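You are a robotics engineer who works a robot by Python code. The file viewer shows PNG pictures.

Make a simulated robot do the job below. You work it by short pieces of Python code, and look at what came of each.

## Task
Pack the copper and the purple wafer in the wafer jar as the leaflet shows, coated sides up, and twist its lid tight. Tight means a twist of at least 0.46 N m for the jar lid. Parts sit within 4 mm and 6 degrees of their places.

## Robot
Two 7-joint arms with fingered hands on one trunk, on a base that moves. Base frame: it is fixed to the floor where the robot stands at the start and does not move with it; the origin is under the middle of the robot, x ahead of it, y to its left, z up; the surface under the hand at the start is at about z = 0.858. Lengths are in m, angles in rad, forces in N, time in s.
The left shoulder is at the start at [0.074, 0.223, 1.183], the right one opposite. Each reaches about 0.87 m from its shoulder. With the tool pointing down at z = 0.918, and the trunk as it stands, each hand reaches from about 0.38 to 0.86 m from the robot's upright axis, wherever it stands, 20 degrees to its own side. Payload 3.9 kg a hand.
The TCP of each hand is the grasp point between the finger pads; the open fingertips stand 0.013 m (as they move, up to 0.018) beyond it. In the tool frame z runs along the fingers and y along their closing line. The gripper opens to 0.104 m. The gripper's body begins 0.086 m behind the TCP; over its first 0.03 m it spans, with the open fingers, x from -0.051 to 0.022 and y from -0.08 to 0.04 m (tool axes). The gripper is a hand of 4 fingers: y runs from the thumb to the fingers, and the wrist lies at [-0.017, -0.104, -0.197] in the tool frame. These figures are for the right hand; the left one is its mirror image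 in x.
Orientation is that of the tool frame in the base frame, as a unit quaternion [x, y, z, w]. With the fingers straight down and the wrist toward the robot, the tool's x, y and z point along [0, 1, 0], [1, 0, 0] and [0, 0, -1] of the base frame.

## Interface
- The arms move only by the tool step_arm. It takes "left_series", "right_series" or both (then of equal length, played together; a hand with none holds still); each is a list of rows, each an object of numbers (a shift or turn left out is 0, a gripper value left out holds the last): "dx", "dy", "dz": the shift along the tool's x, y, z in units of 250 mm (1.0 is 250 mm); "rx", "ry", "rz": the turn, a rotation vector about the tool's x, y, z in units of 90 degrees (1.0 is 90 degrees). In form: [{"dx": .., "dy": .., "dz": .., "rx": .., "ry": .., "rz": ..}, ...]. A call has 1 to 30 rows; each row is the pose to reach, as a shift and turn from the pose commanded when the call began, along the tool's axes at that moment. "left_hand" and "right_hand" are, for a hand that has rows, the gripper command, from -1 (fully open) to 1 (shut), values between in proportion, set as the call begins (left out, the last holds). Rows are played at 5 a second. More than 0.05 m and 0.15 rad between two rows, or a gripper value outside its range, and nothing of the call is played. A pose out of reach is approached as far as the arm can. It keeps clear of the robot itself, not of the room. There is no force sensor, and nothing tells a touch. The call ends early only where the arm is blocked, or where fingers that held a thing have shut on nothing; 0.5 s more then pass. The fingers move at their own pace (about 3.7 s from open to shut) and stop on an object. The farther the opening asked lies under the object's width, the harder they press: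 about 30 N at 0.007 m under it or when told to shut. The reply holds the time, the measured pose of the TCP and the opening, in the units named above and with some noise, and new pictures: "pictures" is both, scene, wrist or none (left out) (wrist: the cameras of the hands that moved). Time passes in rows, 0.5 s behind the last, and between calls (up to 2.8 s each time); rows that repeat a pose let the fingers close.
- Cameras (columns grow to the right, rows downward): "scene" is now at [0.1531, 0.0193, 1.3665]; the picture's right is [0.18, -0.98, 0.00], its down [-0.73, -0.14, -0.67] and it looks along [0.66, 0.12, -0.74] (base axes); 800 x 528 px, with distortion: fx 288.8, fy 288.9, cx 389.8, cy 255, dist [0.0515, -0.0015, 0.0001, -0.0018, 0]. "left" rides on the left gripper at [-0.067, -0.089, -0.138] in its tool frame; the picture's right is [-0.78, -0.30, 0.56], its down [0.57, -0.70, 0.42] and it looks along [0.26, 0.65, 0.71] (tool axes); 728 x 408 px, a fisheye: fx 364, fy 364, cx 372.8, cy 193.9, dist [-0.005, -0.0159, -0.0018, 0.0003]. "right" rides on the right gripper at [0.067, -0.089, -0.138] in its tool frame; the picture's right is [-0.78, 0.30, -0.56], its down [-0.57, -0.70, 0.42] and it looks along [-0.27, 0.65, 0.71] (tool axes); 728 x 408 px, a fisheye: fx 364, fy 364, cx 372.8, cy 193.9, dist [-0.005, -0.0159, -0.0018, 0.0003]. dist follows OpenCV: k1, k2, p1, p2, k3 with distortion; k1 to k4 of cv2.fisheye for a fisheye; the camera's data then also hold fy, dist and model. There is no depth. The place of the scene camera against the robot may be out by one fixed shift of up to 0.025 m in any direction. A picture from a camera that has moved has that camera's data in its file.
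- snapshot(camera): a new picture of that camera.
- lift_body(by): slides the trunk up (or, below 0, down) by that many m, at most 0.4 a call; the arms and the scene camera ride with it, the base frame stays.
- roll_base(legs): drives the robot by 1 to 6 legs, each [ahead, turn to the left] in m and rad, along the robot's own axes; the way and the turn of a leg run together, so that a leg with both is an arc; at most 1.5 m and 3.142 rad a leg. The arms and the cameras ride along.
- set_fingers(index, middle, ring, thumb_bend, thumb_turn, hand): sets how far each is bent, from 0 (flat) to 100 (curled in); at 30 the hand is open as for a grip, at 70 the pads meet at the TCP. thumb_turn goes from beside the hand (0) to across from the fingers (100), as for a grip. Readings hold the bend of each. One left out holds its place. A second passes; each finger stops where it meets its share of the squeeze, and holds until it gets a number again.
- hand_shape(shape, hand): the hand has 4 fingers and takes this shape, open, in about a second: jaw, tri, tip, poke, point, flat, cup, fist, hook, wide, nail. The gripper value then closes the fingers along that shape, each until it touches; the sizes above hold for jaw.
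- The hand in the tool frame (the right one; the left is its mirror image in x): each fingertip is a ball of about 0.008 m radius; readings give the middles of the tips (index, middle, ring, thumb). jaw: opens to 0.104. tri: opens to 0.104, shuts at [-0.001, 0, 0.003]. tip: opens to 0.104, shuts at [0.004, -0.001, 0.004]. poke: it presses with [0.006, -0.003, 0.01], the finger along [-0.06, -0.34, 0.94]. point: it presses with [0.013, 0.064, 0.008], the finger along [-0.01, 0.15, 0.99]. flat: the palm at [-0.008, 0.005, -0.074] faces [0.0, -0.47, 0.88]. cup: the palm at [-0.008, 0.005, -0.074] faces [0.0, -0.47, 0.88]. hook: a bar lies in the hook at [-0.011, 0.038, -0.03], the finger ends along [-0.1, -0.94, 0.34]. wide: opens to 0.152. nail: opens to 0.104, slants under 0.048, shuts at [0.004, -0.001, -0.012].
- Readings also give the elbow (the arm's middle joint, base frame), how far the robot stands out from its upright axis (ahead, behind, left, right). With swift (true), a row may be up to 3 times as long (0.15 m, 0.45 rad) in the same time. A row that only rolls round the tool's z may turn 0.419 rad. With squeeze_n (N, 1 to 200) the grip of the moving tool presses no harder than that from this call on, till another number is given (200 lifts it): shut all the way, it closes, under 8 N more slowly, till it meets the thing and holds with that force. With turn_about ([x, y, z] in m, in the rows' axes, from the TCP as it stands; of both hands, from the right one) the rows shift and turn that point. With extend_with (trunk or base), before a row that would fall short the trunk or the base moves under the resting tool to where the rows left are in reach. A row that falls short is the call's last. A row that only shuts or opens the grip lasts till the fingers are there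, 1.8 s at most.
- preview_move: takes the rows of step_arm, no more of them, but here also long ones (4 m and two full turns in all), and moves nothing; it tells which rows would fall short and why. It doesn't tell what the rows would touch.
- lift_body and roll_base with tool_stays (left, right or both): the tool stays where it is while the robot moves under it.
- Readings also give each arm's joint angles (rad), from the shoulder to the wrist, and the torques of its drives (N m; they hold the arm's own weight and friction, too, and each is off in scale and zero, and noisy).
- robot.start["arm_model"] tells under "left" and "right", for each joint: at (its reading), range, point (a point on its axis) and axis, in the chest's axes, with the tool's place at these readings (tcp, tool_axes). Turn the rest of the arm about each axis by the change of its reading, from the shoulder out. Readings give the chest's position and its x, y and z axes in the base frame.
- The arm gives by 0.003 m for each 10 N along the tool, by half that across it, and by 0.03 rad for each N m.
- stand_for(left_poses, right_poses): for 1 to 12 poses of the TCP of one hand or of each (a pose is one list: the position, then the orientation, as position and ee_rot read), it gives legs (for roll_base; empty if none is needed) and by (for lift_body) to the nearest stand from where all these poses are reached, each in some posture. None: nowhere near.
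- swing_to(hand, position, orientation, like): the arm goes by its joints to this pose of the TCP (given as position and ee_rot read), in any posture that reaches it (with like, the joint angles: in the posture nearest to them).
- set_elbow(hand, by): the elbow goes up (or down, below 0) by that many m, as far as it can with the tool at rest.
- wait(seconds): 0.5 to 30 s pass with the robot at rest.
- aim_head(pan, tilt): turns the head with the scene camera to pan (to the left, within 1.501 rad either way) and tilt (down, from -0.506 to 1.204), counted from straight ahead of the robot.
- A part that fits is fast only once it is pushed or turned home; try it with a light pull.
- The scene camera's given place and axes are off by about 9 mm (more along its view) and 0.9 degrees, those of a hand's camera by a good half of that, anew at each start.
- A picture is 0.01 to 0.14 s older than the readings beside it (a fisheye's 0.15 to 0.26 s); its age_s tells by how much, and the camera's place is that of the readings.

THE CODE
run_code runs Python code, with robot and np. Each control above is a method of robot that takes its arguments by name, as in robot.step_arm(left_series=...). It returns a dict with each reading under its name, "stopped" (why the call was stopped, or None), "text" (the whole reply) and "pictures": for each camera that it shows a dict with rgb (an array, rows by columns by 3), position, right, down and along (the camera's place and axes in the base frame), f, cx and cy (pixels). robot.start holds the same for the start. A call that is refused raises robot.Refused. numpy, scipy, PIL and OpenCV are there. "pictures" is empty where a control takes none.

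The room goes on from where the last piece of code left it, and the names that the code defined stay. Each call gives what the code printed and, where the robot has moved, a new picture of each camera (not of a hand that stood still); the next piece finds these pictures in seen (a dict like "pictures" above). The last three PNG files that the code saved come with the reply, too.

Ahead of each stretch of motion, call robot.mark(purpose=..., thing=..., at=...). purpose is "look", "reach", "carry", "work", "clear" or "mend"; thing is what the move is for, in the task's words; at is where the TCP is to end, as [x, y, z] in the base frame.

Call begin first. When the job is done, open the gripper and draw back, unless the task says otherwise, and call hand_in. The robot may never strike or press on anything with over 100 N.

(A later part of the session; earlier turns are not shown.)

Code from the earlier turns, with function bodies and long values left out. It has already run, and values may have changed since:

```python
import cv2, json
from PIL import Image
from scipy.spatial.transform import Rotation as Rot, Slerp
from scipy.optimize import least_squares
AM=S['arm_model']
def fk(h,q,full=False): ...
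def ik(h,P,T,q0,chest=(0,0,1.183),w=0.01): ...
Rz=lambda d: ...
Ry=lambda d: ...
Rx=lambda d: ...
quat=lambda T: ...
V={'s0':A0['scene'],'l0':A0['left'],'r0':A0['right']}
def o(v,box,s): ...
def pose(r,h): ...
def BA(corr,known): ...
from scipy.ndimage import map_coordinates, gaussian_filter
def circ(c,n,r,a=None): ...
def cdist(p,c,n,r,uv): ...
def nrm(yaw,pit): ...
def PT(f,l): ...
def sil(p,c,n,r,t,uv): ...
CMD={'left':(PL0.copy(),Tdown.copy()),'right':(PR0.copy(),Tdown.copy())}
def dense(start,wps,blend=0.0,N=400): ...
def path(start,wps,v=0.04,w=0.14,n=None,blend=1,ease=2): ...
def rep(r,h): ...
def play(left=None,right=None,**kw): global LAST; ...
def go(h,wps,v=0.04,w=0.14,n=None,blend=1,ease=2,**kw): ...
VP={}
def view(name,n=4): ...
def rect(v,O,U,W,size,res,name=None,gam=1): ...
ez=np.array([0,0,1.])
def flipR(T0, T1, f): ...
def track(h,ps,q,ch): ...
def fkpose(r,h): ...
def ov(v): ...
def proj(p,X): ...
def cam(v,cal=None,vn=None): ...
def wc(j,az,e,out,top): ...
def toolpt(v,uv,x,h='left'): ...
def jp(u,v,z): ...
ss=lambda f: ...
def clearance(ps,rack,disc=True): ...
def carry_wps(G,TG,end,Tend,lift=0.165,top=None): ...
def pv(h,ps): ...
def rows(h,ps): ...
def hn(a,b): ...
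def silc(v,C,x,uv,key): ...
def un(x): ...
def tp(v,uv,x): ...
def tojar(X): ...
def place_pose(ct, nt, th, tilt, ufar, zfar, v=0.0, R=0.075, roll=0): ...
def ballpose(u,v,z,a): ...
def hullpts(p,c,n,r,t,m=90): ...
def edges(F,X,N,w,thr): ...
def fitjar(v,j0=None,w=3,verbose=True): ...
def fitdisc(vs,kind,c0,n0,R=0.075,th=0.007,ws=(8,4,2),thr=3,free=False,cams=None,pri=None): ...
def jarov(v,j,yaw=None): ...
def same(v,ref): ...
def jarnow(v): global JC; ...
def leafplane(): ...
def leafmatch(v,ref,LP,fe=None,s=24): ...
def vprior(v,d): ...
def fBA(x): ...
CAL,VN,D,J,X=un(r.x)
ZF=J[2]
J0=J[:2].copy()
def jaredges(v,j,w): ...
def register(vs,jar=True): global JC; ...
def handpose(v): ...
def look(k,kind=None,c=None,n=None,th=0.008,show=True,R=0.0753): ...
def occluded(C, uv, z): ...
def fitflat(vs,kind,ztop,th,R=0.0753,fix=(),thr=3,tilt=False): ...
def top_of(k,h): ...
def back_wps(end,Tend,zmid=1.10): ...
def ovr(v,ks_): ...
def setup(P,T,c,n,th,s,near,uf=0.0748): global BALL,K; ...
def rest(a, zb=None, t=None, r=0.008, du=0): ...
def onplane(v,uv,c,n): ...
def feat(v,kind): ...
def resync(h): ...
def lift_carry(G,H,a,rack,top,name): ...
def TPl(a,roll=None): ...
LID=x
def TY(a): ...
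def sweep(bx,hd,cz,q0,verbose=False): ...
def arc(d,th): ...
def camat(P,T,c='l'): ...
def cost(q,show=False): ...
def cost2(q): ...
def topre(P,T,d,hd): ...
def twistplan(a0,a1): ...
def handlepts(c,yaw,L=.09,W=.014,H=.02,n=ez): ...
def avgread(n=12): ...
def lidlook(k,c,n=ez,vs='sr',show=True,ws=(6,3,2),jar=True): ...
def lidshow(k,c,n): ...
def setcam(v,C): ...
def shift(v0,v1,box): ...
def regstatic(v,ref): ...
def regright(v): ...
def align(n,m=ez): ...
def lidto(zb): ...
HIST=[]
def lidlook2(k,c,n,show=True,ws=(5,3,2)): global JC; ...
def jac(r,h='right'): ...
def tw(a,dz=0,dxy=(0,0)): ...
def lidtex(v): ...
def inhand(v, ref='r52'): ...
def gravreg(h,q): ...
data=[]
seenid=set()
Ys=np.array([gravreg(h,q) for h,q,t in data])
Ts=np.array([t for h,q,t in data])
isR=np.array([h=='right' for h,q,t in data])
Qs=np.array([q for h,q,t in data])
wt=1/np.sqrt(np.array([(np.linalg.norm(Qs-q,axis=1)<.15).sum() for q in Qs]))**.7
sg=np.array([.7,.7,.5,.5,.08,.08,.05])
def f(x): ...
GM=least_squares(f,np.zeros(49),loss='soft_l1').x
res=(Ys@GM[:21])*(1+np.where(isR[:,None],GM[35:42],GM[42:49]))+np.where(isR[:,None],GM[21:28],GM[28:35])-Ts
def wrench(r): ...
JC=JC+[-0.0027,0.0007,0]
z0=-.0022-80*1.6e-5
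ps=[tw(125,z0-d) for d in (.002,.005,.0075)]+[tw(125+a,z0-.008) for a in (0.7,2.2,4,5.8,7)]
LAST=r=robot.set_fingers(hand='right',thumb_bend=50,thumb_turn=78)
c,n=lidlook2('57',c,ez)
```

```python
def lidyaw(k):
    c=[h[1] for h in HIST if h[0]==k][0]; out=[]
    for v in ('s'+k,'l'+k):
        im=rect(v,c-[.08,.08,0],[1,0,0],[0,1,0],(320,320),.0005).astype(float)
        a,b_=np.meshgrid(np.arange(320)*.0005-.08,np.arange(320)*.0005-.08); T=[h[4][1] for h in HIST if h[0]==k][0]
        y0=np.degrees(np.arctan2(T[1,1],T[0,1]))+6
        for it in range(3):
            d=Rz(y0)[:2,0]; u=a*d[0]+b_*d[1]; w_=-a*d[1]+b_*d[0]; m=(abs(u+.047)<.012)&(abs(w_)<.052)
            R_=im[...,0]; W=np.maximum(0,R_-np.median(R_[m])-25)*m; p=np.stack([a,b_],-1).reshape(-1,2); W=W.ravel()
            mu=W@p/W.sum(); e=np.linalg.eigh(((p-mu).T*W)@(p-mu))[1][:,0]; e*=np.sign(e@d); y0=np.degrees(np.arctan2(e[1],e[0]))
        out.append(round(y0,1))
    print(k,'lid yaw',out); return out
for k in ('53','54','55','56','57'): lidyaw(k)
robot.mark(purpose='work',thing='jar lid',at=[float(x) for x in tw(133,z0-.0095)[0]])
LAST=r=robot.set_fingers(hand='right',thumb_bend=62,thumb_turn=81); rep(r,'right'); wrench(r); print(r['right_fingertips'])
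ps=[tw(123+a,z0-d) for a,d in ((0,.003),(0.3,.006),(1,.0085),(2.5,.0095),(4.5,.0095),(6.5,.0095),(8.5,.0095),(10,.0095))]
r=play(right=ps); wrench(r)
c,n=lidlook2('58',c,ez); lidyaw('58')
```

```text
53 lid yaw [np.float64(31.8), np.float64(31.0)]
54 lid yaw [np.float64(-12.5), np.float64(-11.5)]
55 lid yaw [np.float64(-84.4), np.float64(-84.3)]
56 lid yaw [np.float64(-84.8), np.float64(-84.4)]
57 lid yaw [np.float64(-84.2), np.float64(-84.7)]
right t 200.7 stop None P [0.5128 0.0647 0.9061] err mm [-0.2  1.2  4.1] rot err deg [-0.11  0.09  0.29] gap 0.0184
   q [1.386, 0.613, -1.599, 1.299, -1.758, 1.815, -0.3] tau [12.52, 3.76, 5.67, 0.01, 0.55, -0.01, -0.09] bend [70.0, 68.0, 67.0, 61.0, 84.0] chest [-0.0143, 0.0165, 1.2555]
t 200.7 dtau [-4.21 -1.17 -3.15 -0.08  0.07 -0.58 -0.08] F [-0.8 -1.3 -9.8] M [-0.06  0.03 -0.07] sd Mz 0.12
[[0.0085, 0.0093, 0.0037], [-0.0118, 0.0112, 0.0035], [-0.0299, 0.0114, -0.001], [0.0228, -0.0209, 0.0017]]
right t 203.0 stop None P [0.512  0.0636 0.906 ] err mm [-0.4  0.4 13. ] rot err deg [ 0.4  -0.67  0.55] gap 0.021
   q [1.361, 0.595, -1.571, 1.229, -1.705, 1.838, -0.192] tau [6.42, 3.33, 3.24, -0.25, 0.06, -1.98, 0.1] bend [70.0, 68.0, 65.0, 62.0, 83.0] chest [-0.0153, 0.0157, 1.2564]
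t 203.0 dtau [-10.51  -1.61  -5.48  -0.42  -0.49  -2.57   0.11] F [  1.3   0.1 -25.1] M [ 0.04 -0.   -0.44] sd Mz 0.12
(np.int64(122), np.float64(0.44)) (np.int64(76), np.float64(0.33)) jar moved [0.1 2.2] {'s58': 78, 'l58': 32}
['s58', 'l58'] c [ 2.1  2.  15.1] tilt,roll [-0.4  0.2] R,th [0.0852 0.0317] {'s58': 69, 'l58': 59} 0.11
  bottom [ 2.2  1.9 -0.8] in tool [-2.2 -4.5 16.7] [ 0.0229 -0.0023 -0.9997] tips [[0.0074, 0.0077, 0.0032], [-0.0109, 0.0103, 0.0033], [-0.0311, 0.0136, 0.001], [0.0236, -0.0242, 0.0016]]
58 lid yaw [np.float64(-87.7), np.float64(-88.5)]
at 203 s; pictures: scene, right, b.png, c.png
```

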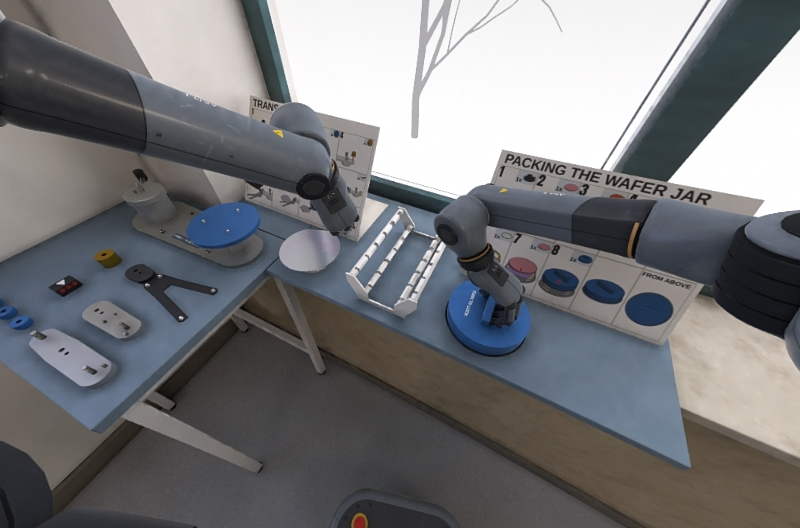

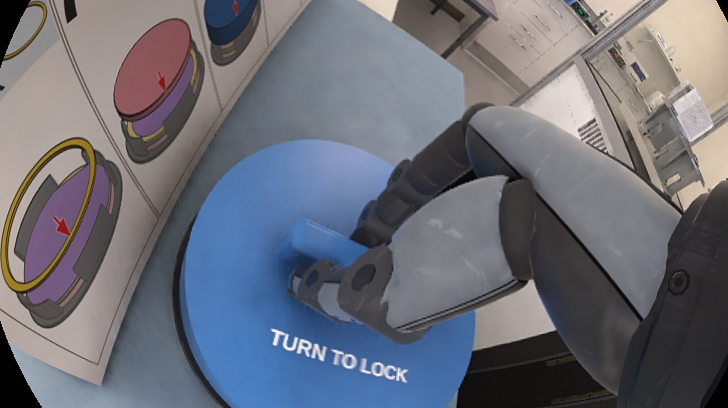

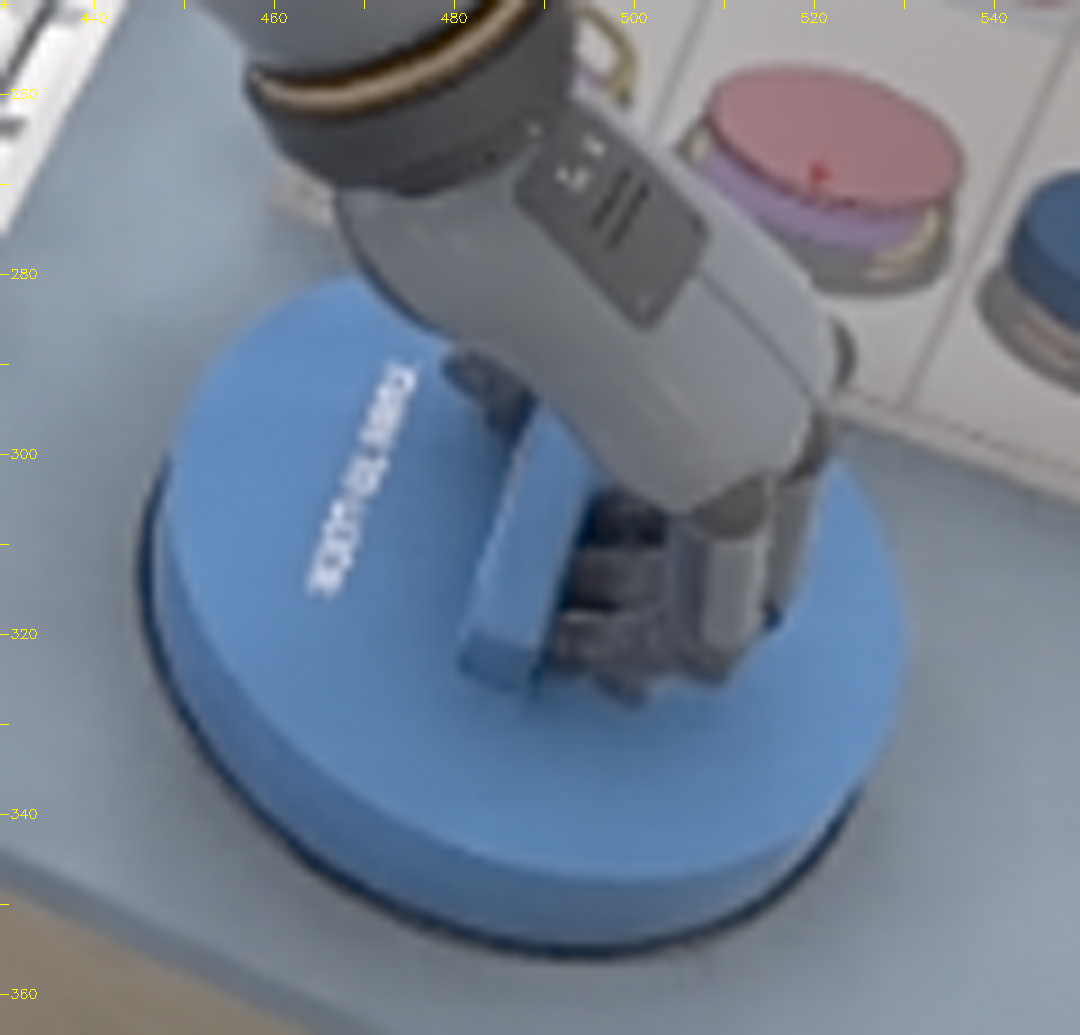

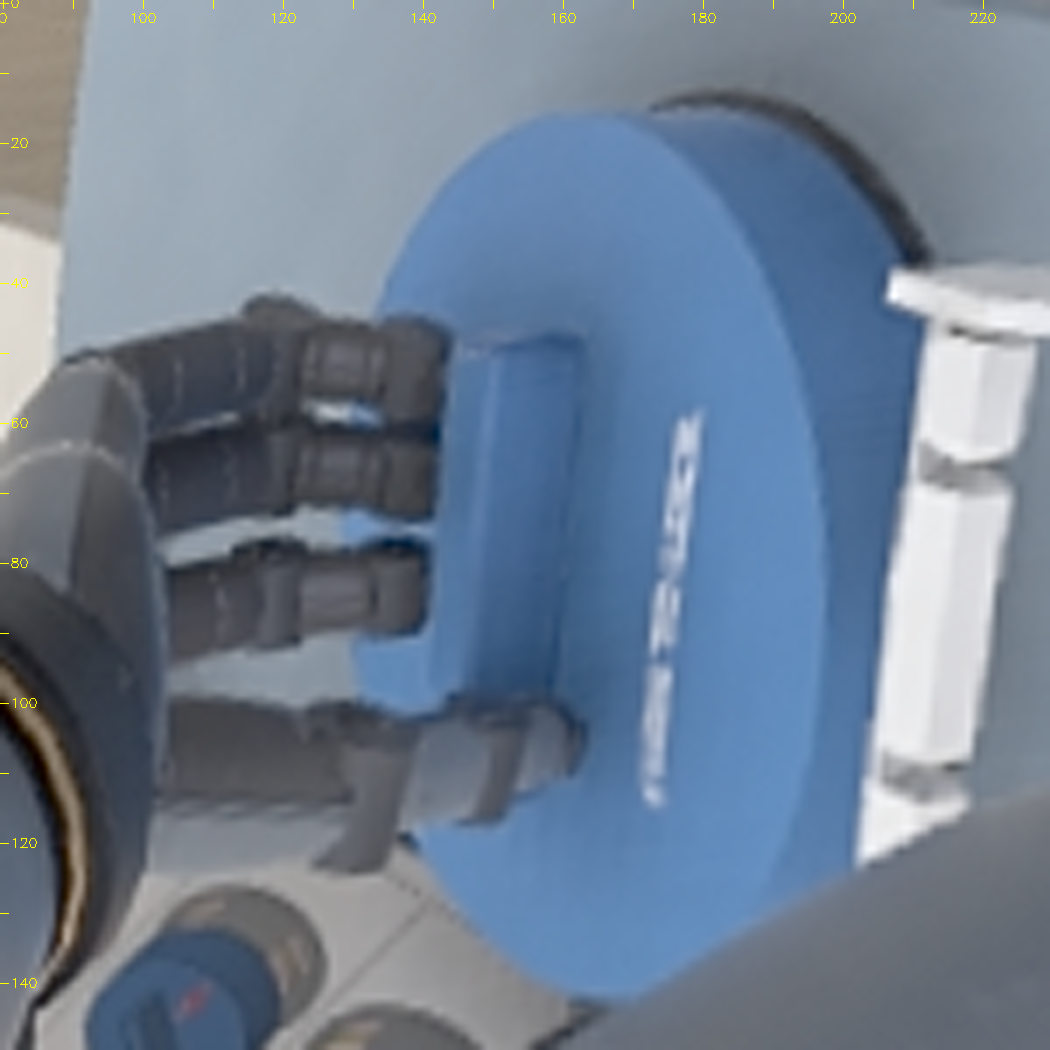

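```python
robot.mark(purpose='work',thing='jar lid',at=[float(x) for x in tw(142,z0-.0115)[0]])
ps=[tw(133+a,z0-d) for a,d in ((0.7,.0105),(2.2,.0115),(4,.0115),(6,.0115),(7.8,.0115),(9,.0115))]
r=play(right=ps); wrench(r)
c,n=lidlook2('59',c,ez); lidyaw('59')
```

```text
right t 204.7 stop None P [0.5115 0.0634 0.9057] err mm [-0.3  0.5 14.7] rot err deg [ 0.17 -0.84  0.8 ] gap 0.0214
   q [1.377, 0.581, -1.607, 1.166, -1.6, 1.827, -0.094] tau [4.96, 2.46, 1.88, 0.42, 0.07, -2.62, 0.07] bend [70.0, 68.0, 64.0, 61.0, 84.0] chest [-0.0161, 0.0153, 1.2549]
t 204.7 dtau [-12.19  -2.59  -6.62   0.52  -0.54  -3.23   0.08] F [ -0.    0.7 -29.9] M [ 0.05 -0.09 -0.48] sd Mz 0.11
(np.int64(97), np.float64(0.56)) (np.int64(82), np.float64(0.39)) jar moved [0.1 2.4] {'s59': 82, 'l59': 31}
['s59', 'l59'] c [ 1.5  2.1 16. ] tilt,roll [-0.1  0.4] R,th [0.0852 0.0317] {'s59': 71, 'l59': 57} 0.12
  bottom [1.5 2.  0.1] in tool [-3.  -4.5 15.5] [ 0.0277 -0.0051 -0.9996] tips [[0.0074, 0.0077, 0.0032], [-0.0115, 0.0125, 0.0023], [-0.0304, 0.0154, 0.0005], [0.0229, -0.0246, 0.0022]]
59 lid yaw [np.float64(-94.2), np.float64(-94.5)]
at 205 s; pictures: scene, right, b.png, c.png
```

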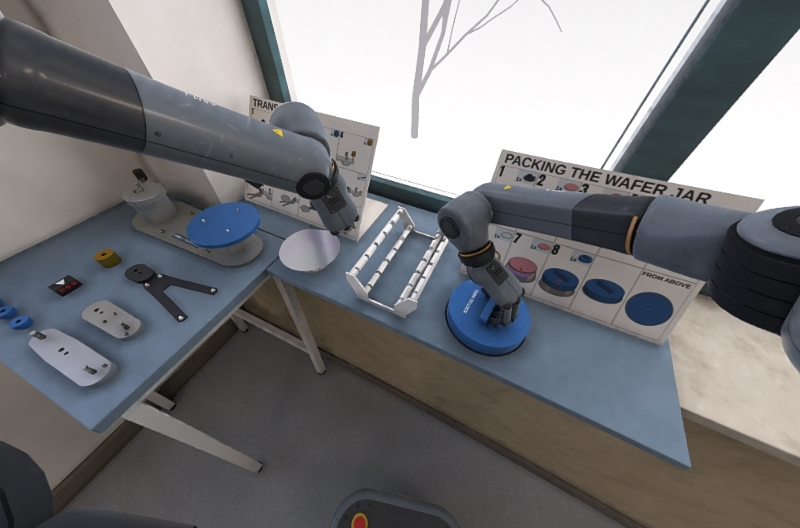

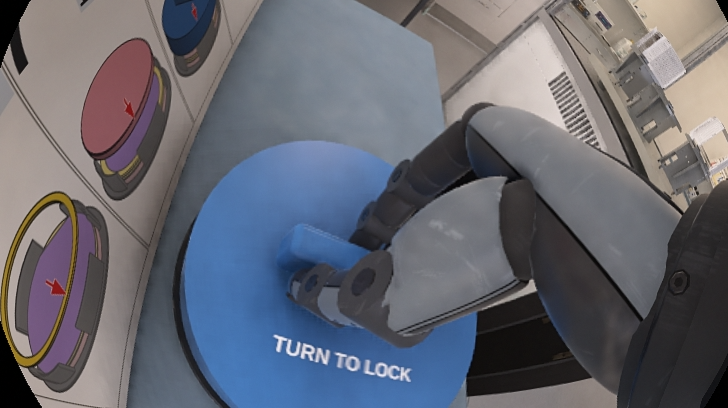

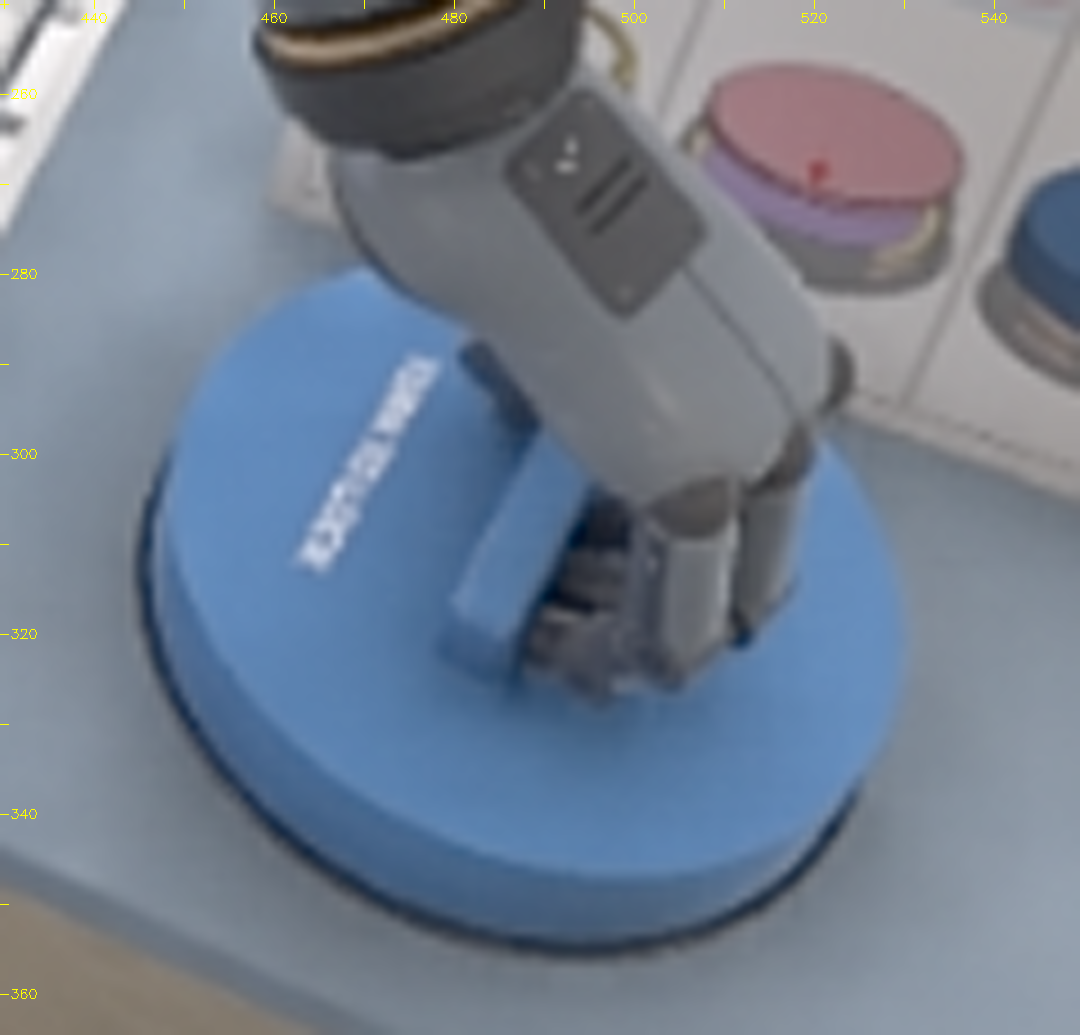

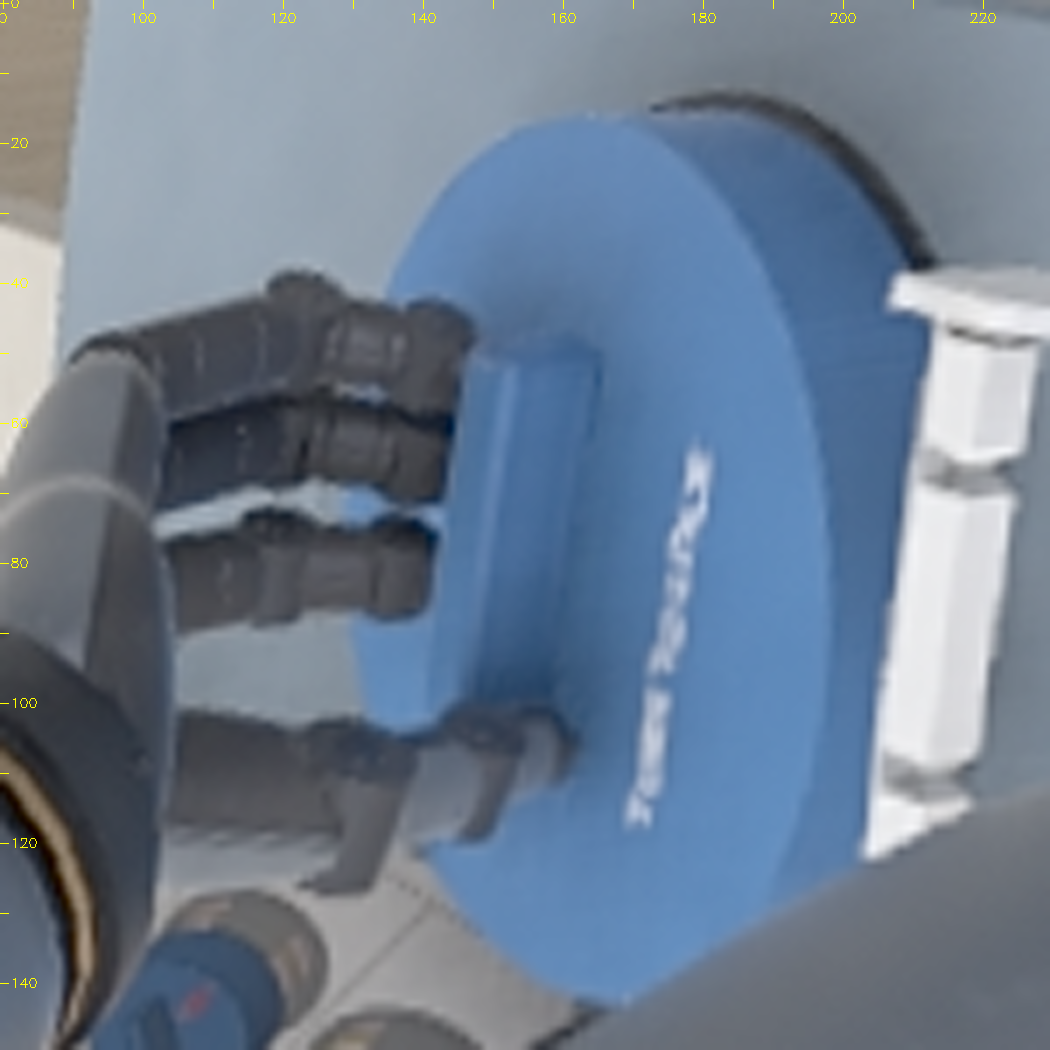

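```python
robot.mark(purpose='work',thing='jar lid',at=[float(x) for x in tw(155,z0-.0115)[0]])
ps=[tw(142+a,z0-.0115) for a in (0.8,2.6,5,7.5,10,12,13)]
r=play(right=ps); wrench(r)
c,n=lidlook2('60',c,ez); lidyaw('60')
```

```text
right t 206.4 stop None P [0.5114 0.0652 0.9054] err mm [ 0.5  2.4 14.4] rot err deg [ 0.27 -0.98  1.3 ] gap 0.0223
   q [1.344, 0.574, -1.569, 1.091, -1.524, 1.845, 0.045] tau [3.78, 2.39, 0.7, -0.46, 0.09, -2.35, 0.02] bend [70.0, 68.0, 65.0, 67.0, 81.0] chest [-0.0169, 0.0152, 1.2544]
t 206.4 dtau [-13.56  -2.7   -7.68  -0.49  -0.61  -2.97   0.03] F [ -1.3  -0.9 -31.1] M [ 0.08  0.2  -0.65] sd Mz 0.11
(np.int64(113), np.float64(0.53)) (np.int64(81), np.float64(0.45)) jar moved [2.4 1.4] {'s60': 78, 'l60': 27}
['s60', 'l60'] c [ 4.8  1.1 14.4] tilt,roll [-0.5  0.1] R,th [0.0852 0.0317] {'s60': 73, 'l60': 55} 0.11
  bottom [ 4.9  1.1 -1.5] in tool [ 0.3 -3.  16.9] [ 0.0238 -0.0021 -0.9997] tips [[0.0077, 0.0098, 0.0032], [-0.0109, 0.0105, 0.0021], [-0.0304, 0.0154, 0.0005], [0.0274, -0.0218, 0.0031]]
60 lid yaw [np.float64(-110.2), np.float64(-107.8)]
at 206 s; pictures: scene, right, b.png, c.png
```

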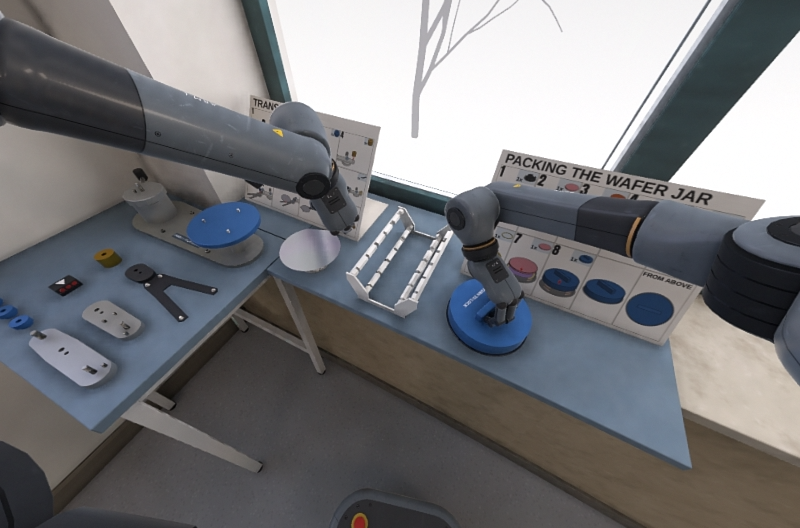

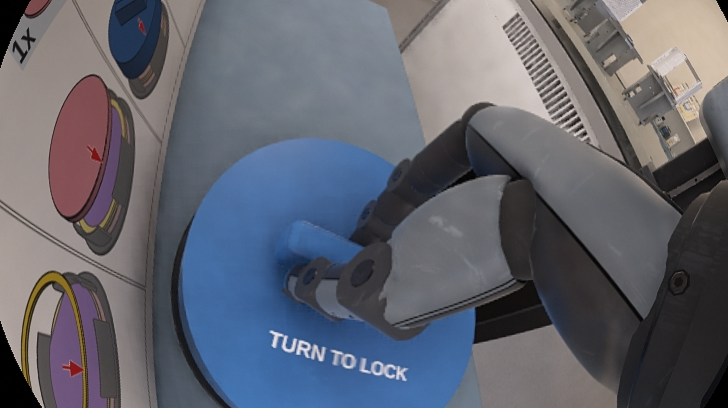

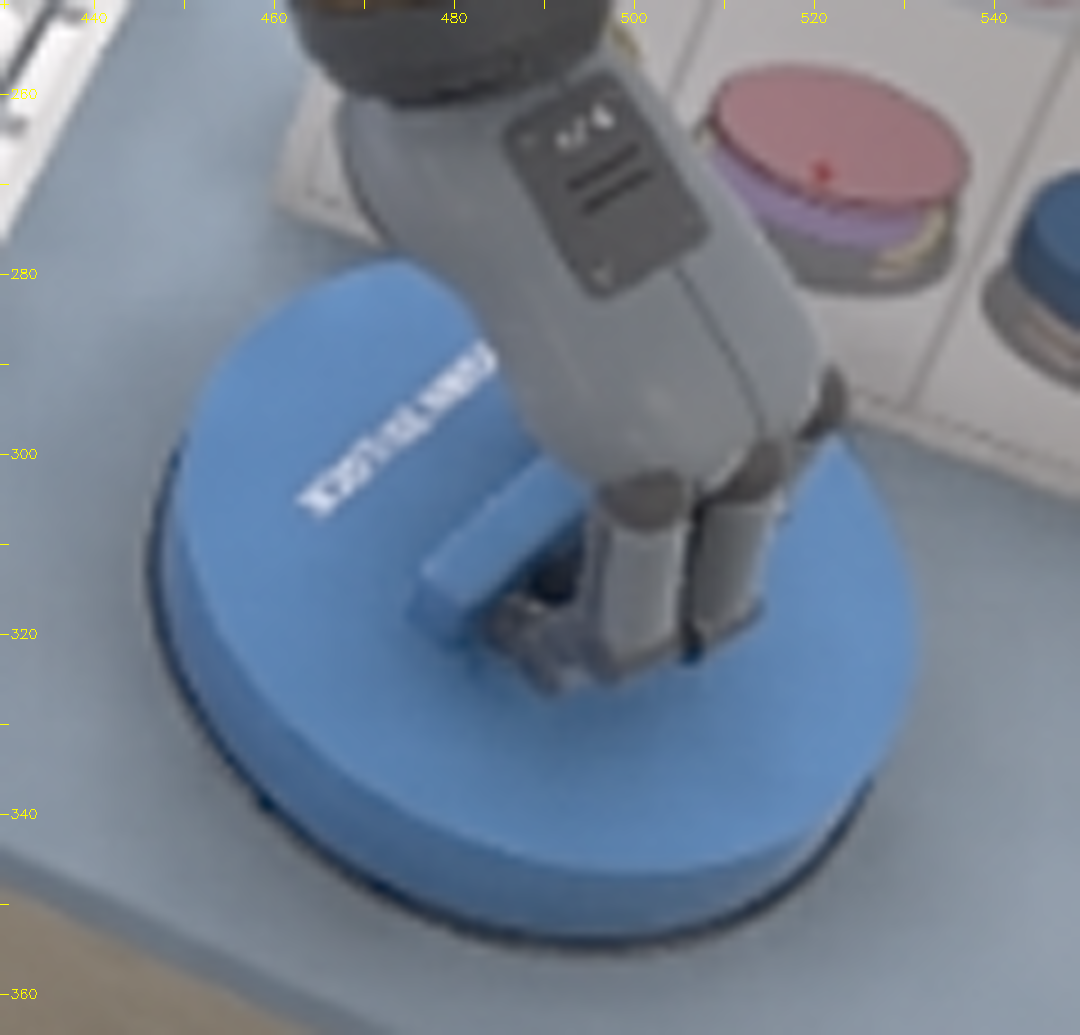

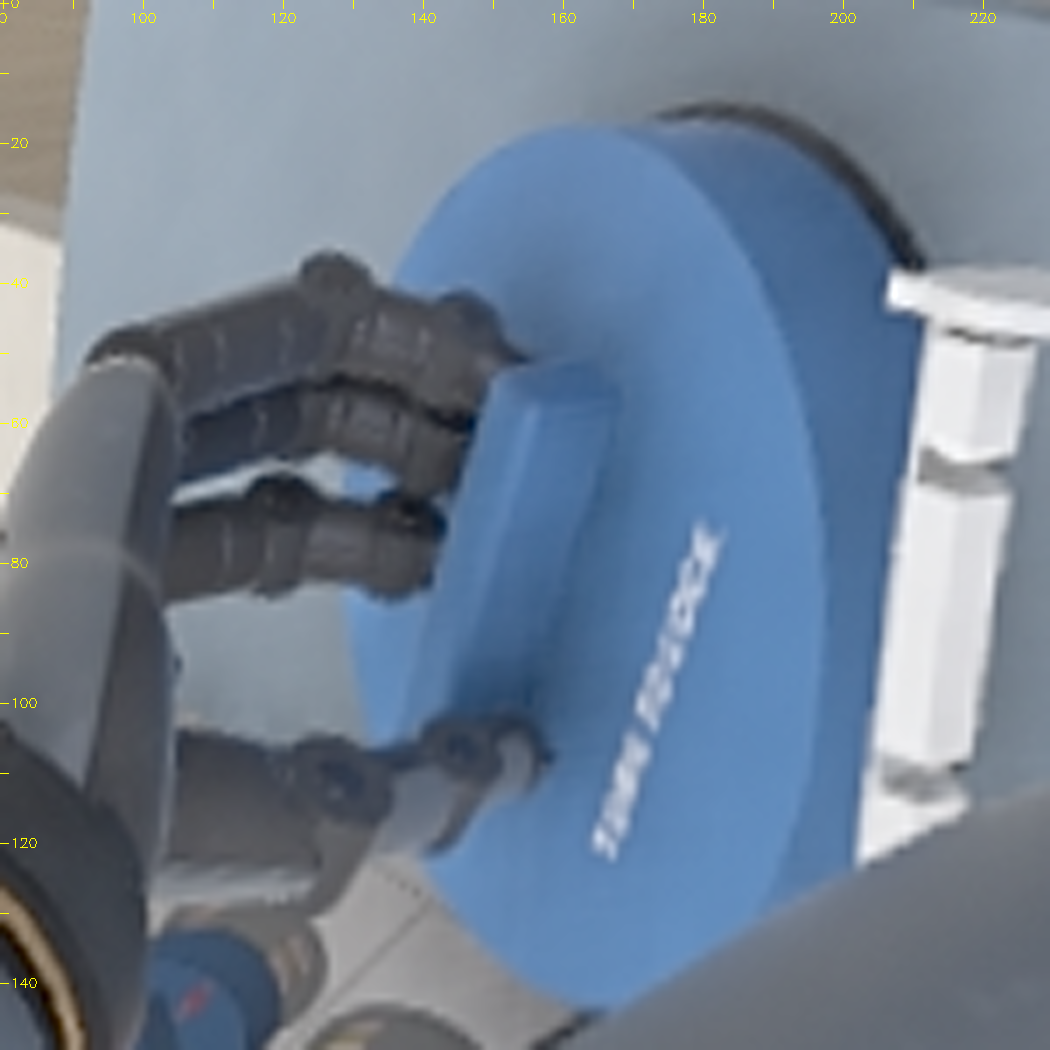

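```python
def jointfit(k,c):
    vs=['s'+k,'l'+k]; Cs={v:cam(v) for v in vs}; x=np.r_[c[:2],0.001,0,0,0,0]
    for w in (4,2,1.5):
        def geo(x,i): o=np.r_[x[:2]+x[3+2*i:5+2*i],0]; return o+ez*(J[2]-.0015),o+ez*(ZF+x[2]+LID[4]/2)
        E={v:jaredges(v,geo(x,i)[0][:2],w) for i,v in enumerate(vs)}
        U={v:edges(feat(v,'blue'),*hullpts(Cs[v],geo(x,i)[1],ez,LID[3],LID[4],200),w,4) for i,v in enumerate(vs)}
        def f(x): return np.concatenate([np.r_[sil(Cs[v],geo(x,i)[0],ez,J[3],.003,E[v]),sil(Cs[v],geo(x,i)[1],ez,LID[3],LID[4],U[v])] for i,v in enumerate(vs)]+[x[3:]*100])
        rr=least_squares(f,x,loss='cauchy',f_scale=.3,x_scale=.001); x=rr.x
    print(k,'centre',((x[:2]-J0)*1000).round(1),'gap',round(x[2]*1000,2),(x[3:5]*1000).round(1),np.median(abs(rr.fun)).round(2)); return x
JF={h[0]:jointfit(h[0],h[1]) for h in HIST[1:]}
strips=[]
for k in JF:
    v='r'+k; C=camat(np.zeros(3),np.eye(3),'r'); F=feat(v,'dark')
    az=np.radians(np.arange(-95,-5,0.1)); 
    rr_=np.arange(.078,.102,.0002)
    X=np.stack([np.outer(rr_,np.cos(az))-.002,np.outer(rr_,np.sin(az))-.004,np.full((len(rr_),len(az)),.049)],-1).reshape(-1,3)
    uv=proj(C,X).reshape(len(rr_),len(az),2).astype(np.float32)
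    im=cv2.remap(V[v]['rgbf'].astype(np.float32),uv[...,0],uv[...,1],cv2.INTER_CUBIC).clip(0,255); strips.append((255*(im/160).clip(0,1)**.55).astype(np.uint8))
Image.fromarray(np.vstack(strips)).resize((1500,1100)).save('a.png')
strips=[]
for k in JF:
    v='s'+k; az=np.radians(np.arange(90,280,0.15)); rr_=np.arange(.078,.102,.0002)
    X=np.stack([np.outer(rr_,np.cos(az))+JF[k][0],np.outer(rr_,np.sin(az))+JF[k][1],np.full((len(rr_),len(az)),ZF)],-1).reshape(-1,3)
    uv=proj(cam(v),X).reshape(len(rr_),len(az),2).astype(np.float32)
    im=cv2.remap(V[v]['rgbf'].astype(np.float32),uv[...,0],uv[...,1],cv2.INTER_CUBIC).clip(0,255); strips.append((255*(im/160).clip(0,1)**.55).astype(np.uint8))
Image.fromarray(np.vstack(strips)).save('b.png')
```

```text
53 centre [9.1 0.9] gap 3.38 [ 0.1 -0.6] 0.19
54 centre [9.  1.1] gap 2.4 [ 0.1 -0.7] 0.16
55 centre [6.1 2.2] gap 1.78 [ 0.1 -0.6] 0.18
56 centre [6.  2.2] gap 1.68 [-0.  -0.6] 0.12
57 centre [6.8 4.9] gap 1.84 [-0. -1.] 0.11
58 centre [7.2 5.2] gap 1.18 [-0.3 -1.4] 0.11
59 centre [7.  4.6] gap 1.49 [-0.1 -0.7] 0.16
60 centre [9.7 5.1] gap 1.17 [-0.4 -2.1] 0.15
at 206 s; pictures: a.png, b.png
```

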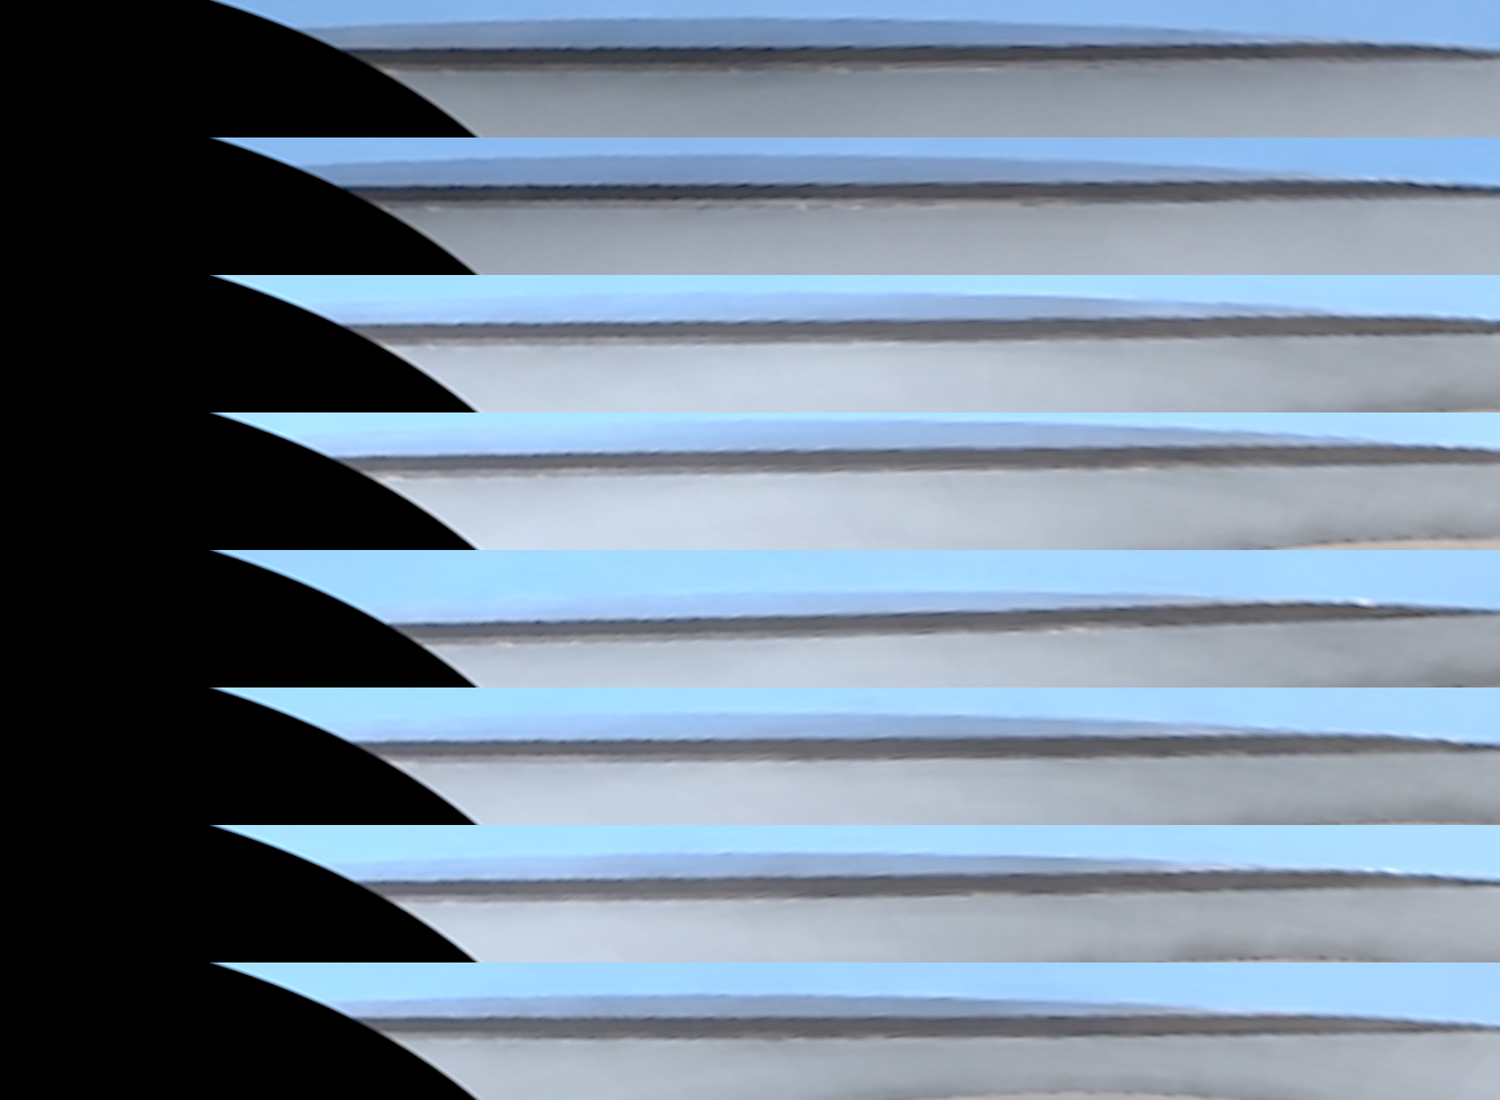

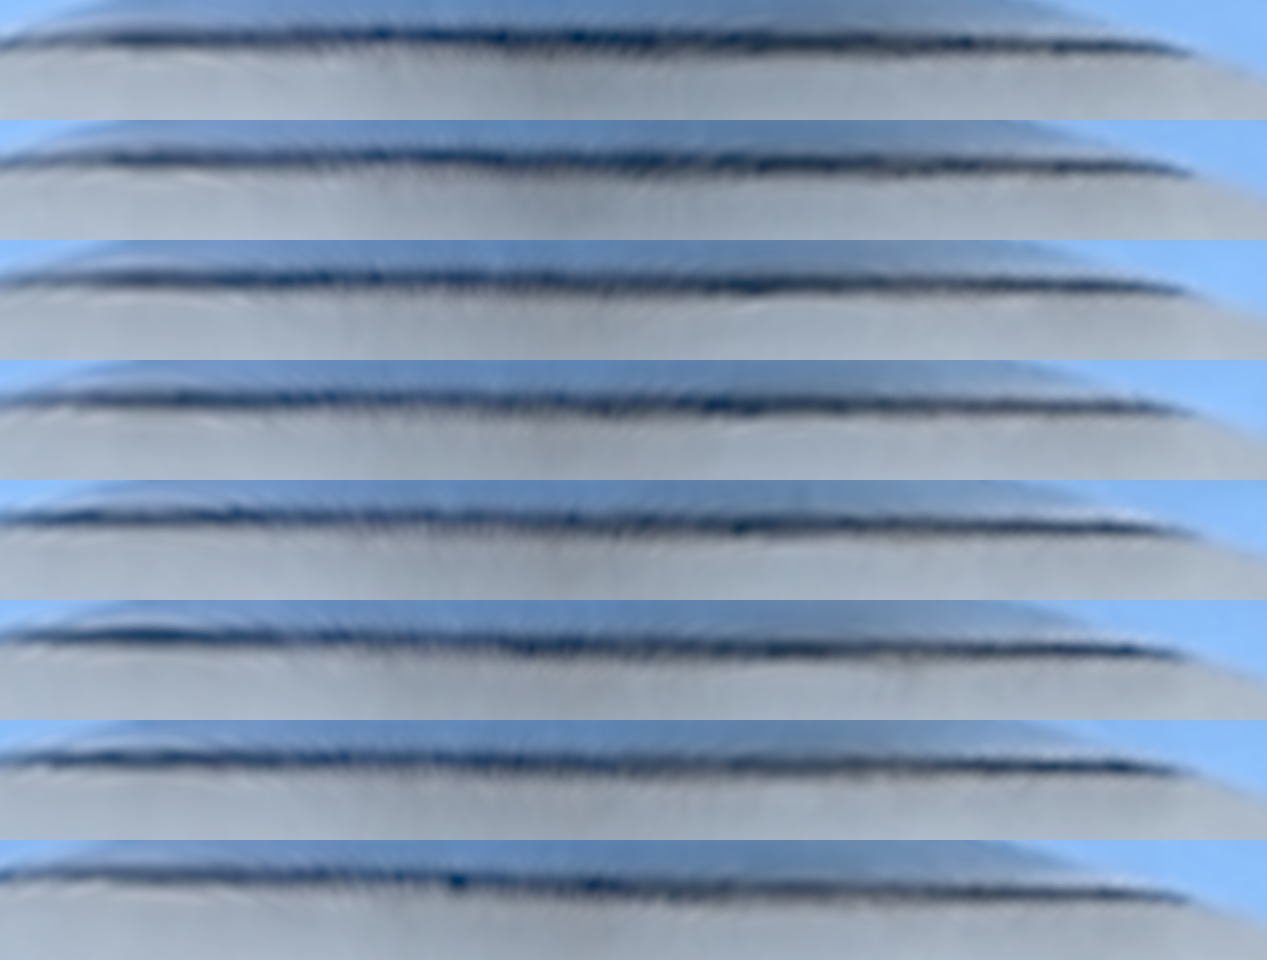

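```python
def edgeres(v,sign,r0,r1):
    C=camat(np.zeros(3),np.eye(3),'r'); az=np.arange(-66,-16,0.1); rr_=np.arange(.078,.104,.00002); a=np.radians(az)
    X=np.stack([np.outer(rr_,np.cos(a))-.002,np.outer(rr_,np.sin(a))-.004,np.full((len(rr_),len(az)),.049)],-1).reshape(-1,3)
    uv=proj(C,X); G=V[v]['rgbf']@[.3,.59,.11]; im=map_coordinates(G,[uv[:,1],uv[:,0]],order=3).reshape(len(rr_),len(az))
    g=sign*gaussian_filter(im,(20,3),order=(1,0)); e=rr_[g.argmax(0)]*1000
    return az,e-np.polyval(np.polyfit(az,e,3),az)
img=np.full((900,1100,3),255,np.uint8)
for i,k in enumerate(['52']+list(JF)):
    az,e=edgeres('r'+k,1,0,0); Ns=np.arange(20,140,2); S=np.array([(e*np.exp(-1j*N*np.radians(az))).mean()*2 for N in Ns]); o=np.argsort(-abs(S))[:3]
    print(k,e.std().round(3),[(int(Ns[j]),round(abs(S[j]),3)) for j in o])
    cv2.polylines(img,[np.stack([(az+68)*20,50+100*i-e*300],1).astype(np.int32)],False,(0,0,200))
Image.fromarray(img).save('a.png')
```

```text
52 0.347 [(24, np.float64(0.261)), (22, np.float64(0.248)), (26, np.float64(0.23))]
53 0.424 [(22, np.float64(0.278)), (24, np.float64(0.273)), (52, np.float64(0.257))]
54 0.237 [(66, np.float64(0.12)), (68, np.float64(0.111)), (64, np.float64(0.104))]
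55 0.29 [(26, np.float64(0.161)), (28, np.float64(0.156)), (24, np.float64(0.155))]
56 3.368 [(40, np.float64(1.885)), (42, np.float64(1.872)), (50, np.float64(1.831))]
57 0.279 [(38, np.float64(0.166)), (36, np.float64(0.164)), (50, np.float64(0.158))]
58 1.546 [(86, np.float64(0.426)), (80, np.float64(0.418)), (78, np.float64(0.416))]
59 3.038 [(46, np.float64(1.642)), (44, np.float64(1.603)), (48, np.float64(1.581))]
60 0.079 [(64, np.float64(0.052)), (66, np.float64(0.05)), (62, np.float64(0.047))]
at 206 s; pictures: a.png
```

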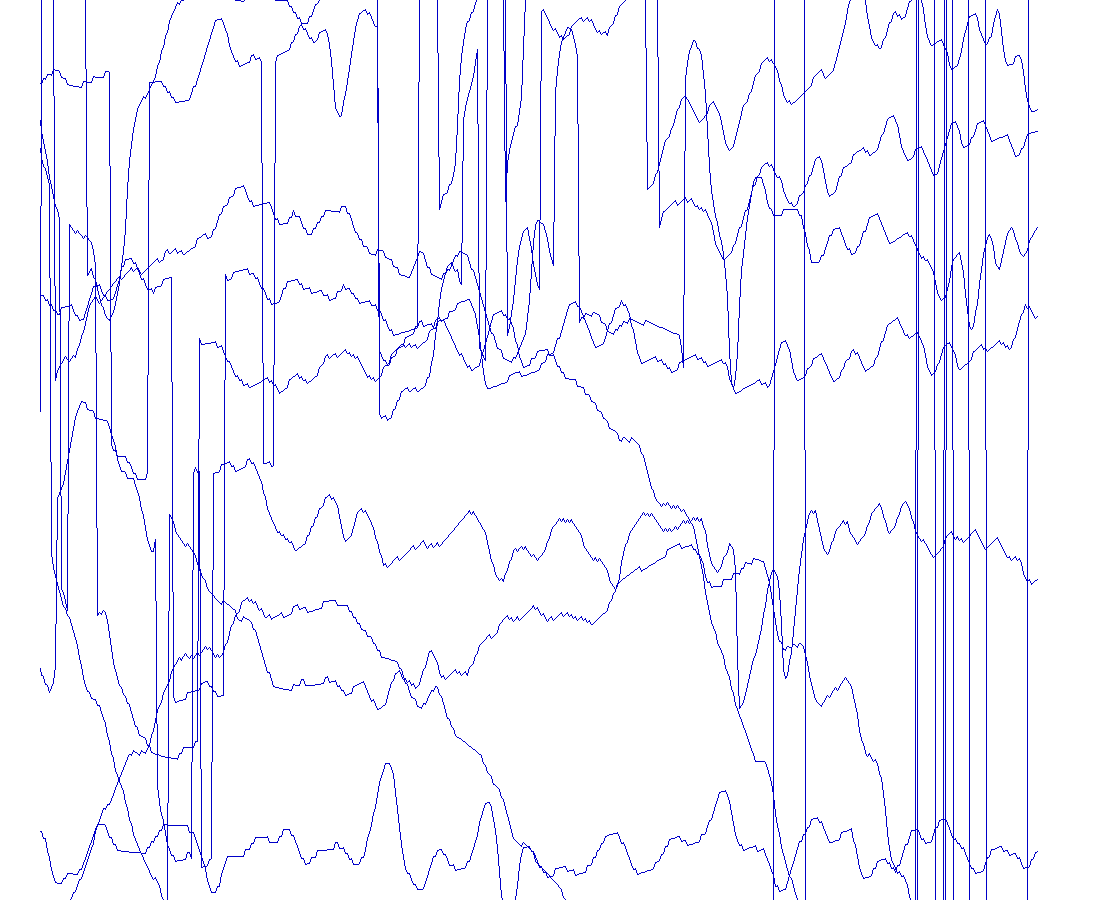

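```python
JC=np.r_[JF['60'][:2],0]; dxy=(0.0006,0.004)
robot.mark(purpose='work',thing='jar lid',at=[float(x) for x in tw(144,0.001,dxy)[0]])
r=go('right',[tw(150,-0.0005,(0.0004,0.0025))],n=4,ease=1); wrench(r)
r=play(right=path(CMD['right'],[tw(144,0.001,dxy)],n=4,ease=1),right_hand=0.5); wrench(r); print(r['right_fingertips'],r['right_shape'])
c,n=lidlook2('61',c,ez); lidyaw('61'); JF['61']=jointfit('61',c)
```

```text
right t 207.7 stop None P [0.5119 0.0644 0.9069] err mm [ 0.2 -0.9  1.5] rot err deg [-0.09 -0.03 -0.29] gap 0.0216
   q [1.356, 0.569, -1.58, 1.098, -1.536, 1.855, -0.005] tau [17.63, 4.22, 8.41, -0.24, 0.61, 0.1, -0.1] bend [69.0, 69.0, 67.0, 60.0, 85.0] chest [-0.0119, 0.0166, 1.2537]
t 207.7 dtau [ 0.29 -0.86  0.04 -0.2  -0.07 -0.53 -0.09] F [ 1.   1.8 -1.5] M [-0.03  0.01  0.07] sd Mz 0.11
right t 209.0 stop None P [0.5134 0.0672 0.9066] err mm [ 1.1  0.3 -0.3] rot err deg [-0.12  0.12  0.11] gap 0.0283
   q [1.374, 0.567, -1.599, 1.131, -1.574, 1.847, -0.075] tau [16.94, 4.42, 8.53, -0.47, 0.72, 0.67, 0.01] bend [64.0, 64.0, 63.0, 58.0, 88.0] chest [-0.0117, 0.0166, 1.2538]
t 209.0 dtau [-0.32 -0.64  0.11 -0.36  0.09  0.05  0.02] F [-0.2  0.2 -0.2] M [-0.07  0.04 -0.06] sd Mz 0.11
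[[0.0081, 0.0161, 0.0035], [-0.0107, 0.0163, 0.0034], [-0.0309, 0.018, 0.0003], [0.0182, -0.0275, 0.0016]] jaw
(np.int64(129), np.float64(0.2)) (np.int64(88), np.float64(0.35)) jar moved [ 1.8 -1.6] {'s61': 82, 'l61': 28}
['s61', 'l61'] c [ 3.  -2.  15.9] tilt,roll [-0.2  0.5] R,th [0.0852 0.0317] {'s61': 73, 'l61': 55} 0.11
  bottom [ 3.1 -2.1  0.1] in tool [ 1.2 -1.5 16.5] [ 0.0114  0.0046 -0.9999] tips [[0.0081, 0.0161, 0.0035], [-0.0107, 0.0163, 0.0034], [-0.0309, 0.018, 0.0003], [0.0182, -0.0275, 0.0016]]
61 lid yaw [np.float64(-113.0), np.float64(-113.4)]
61 centre [11.9  4.2] gap 1.54 [-0.  -0.9] 0.19
at 209 s; pictures: scene, right, left, b.png, c.png
```

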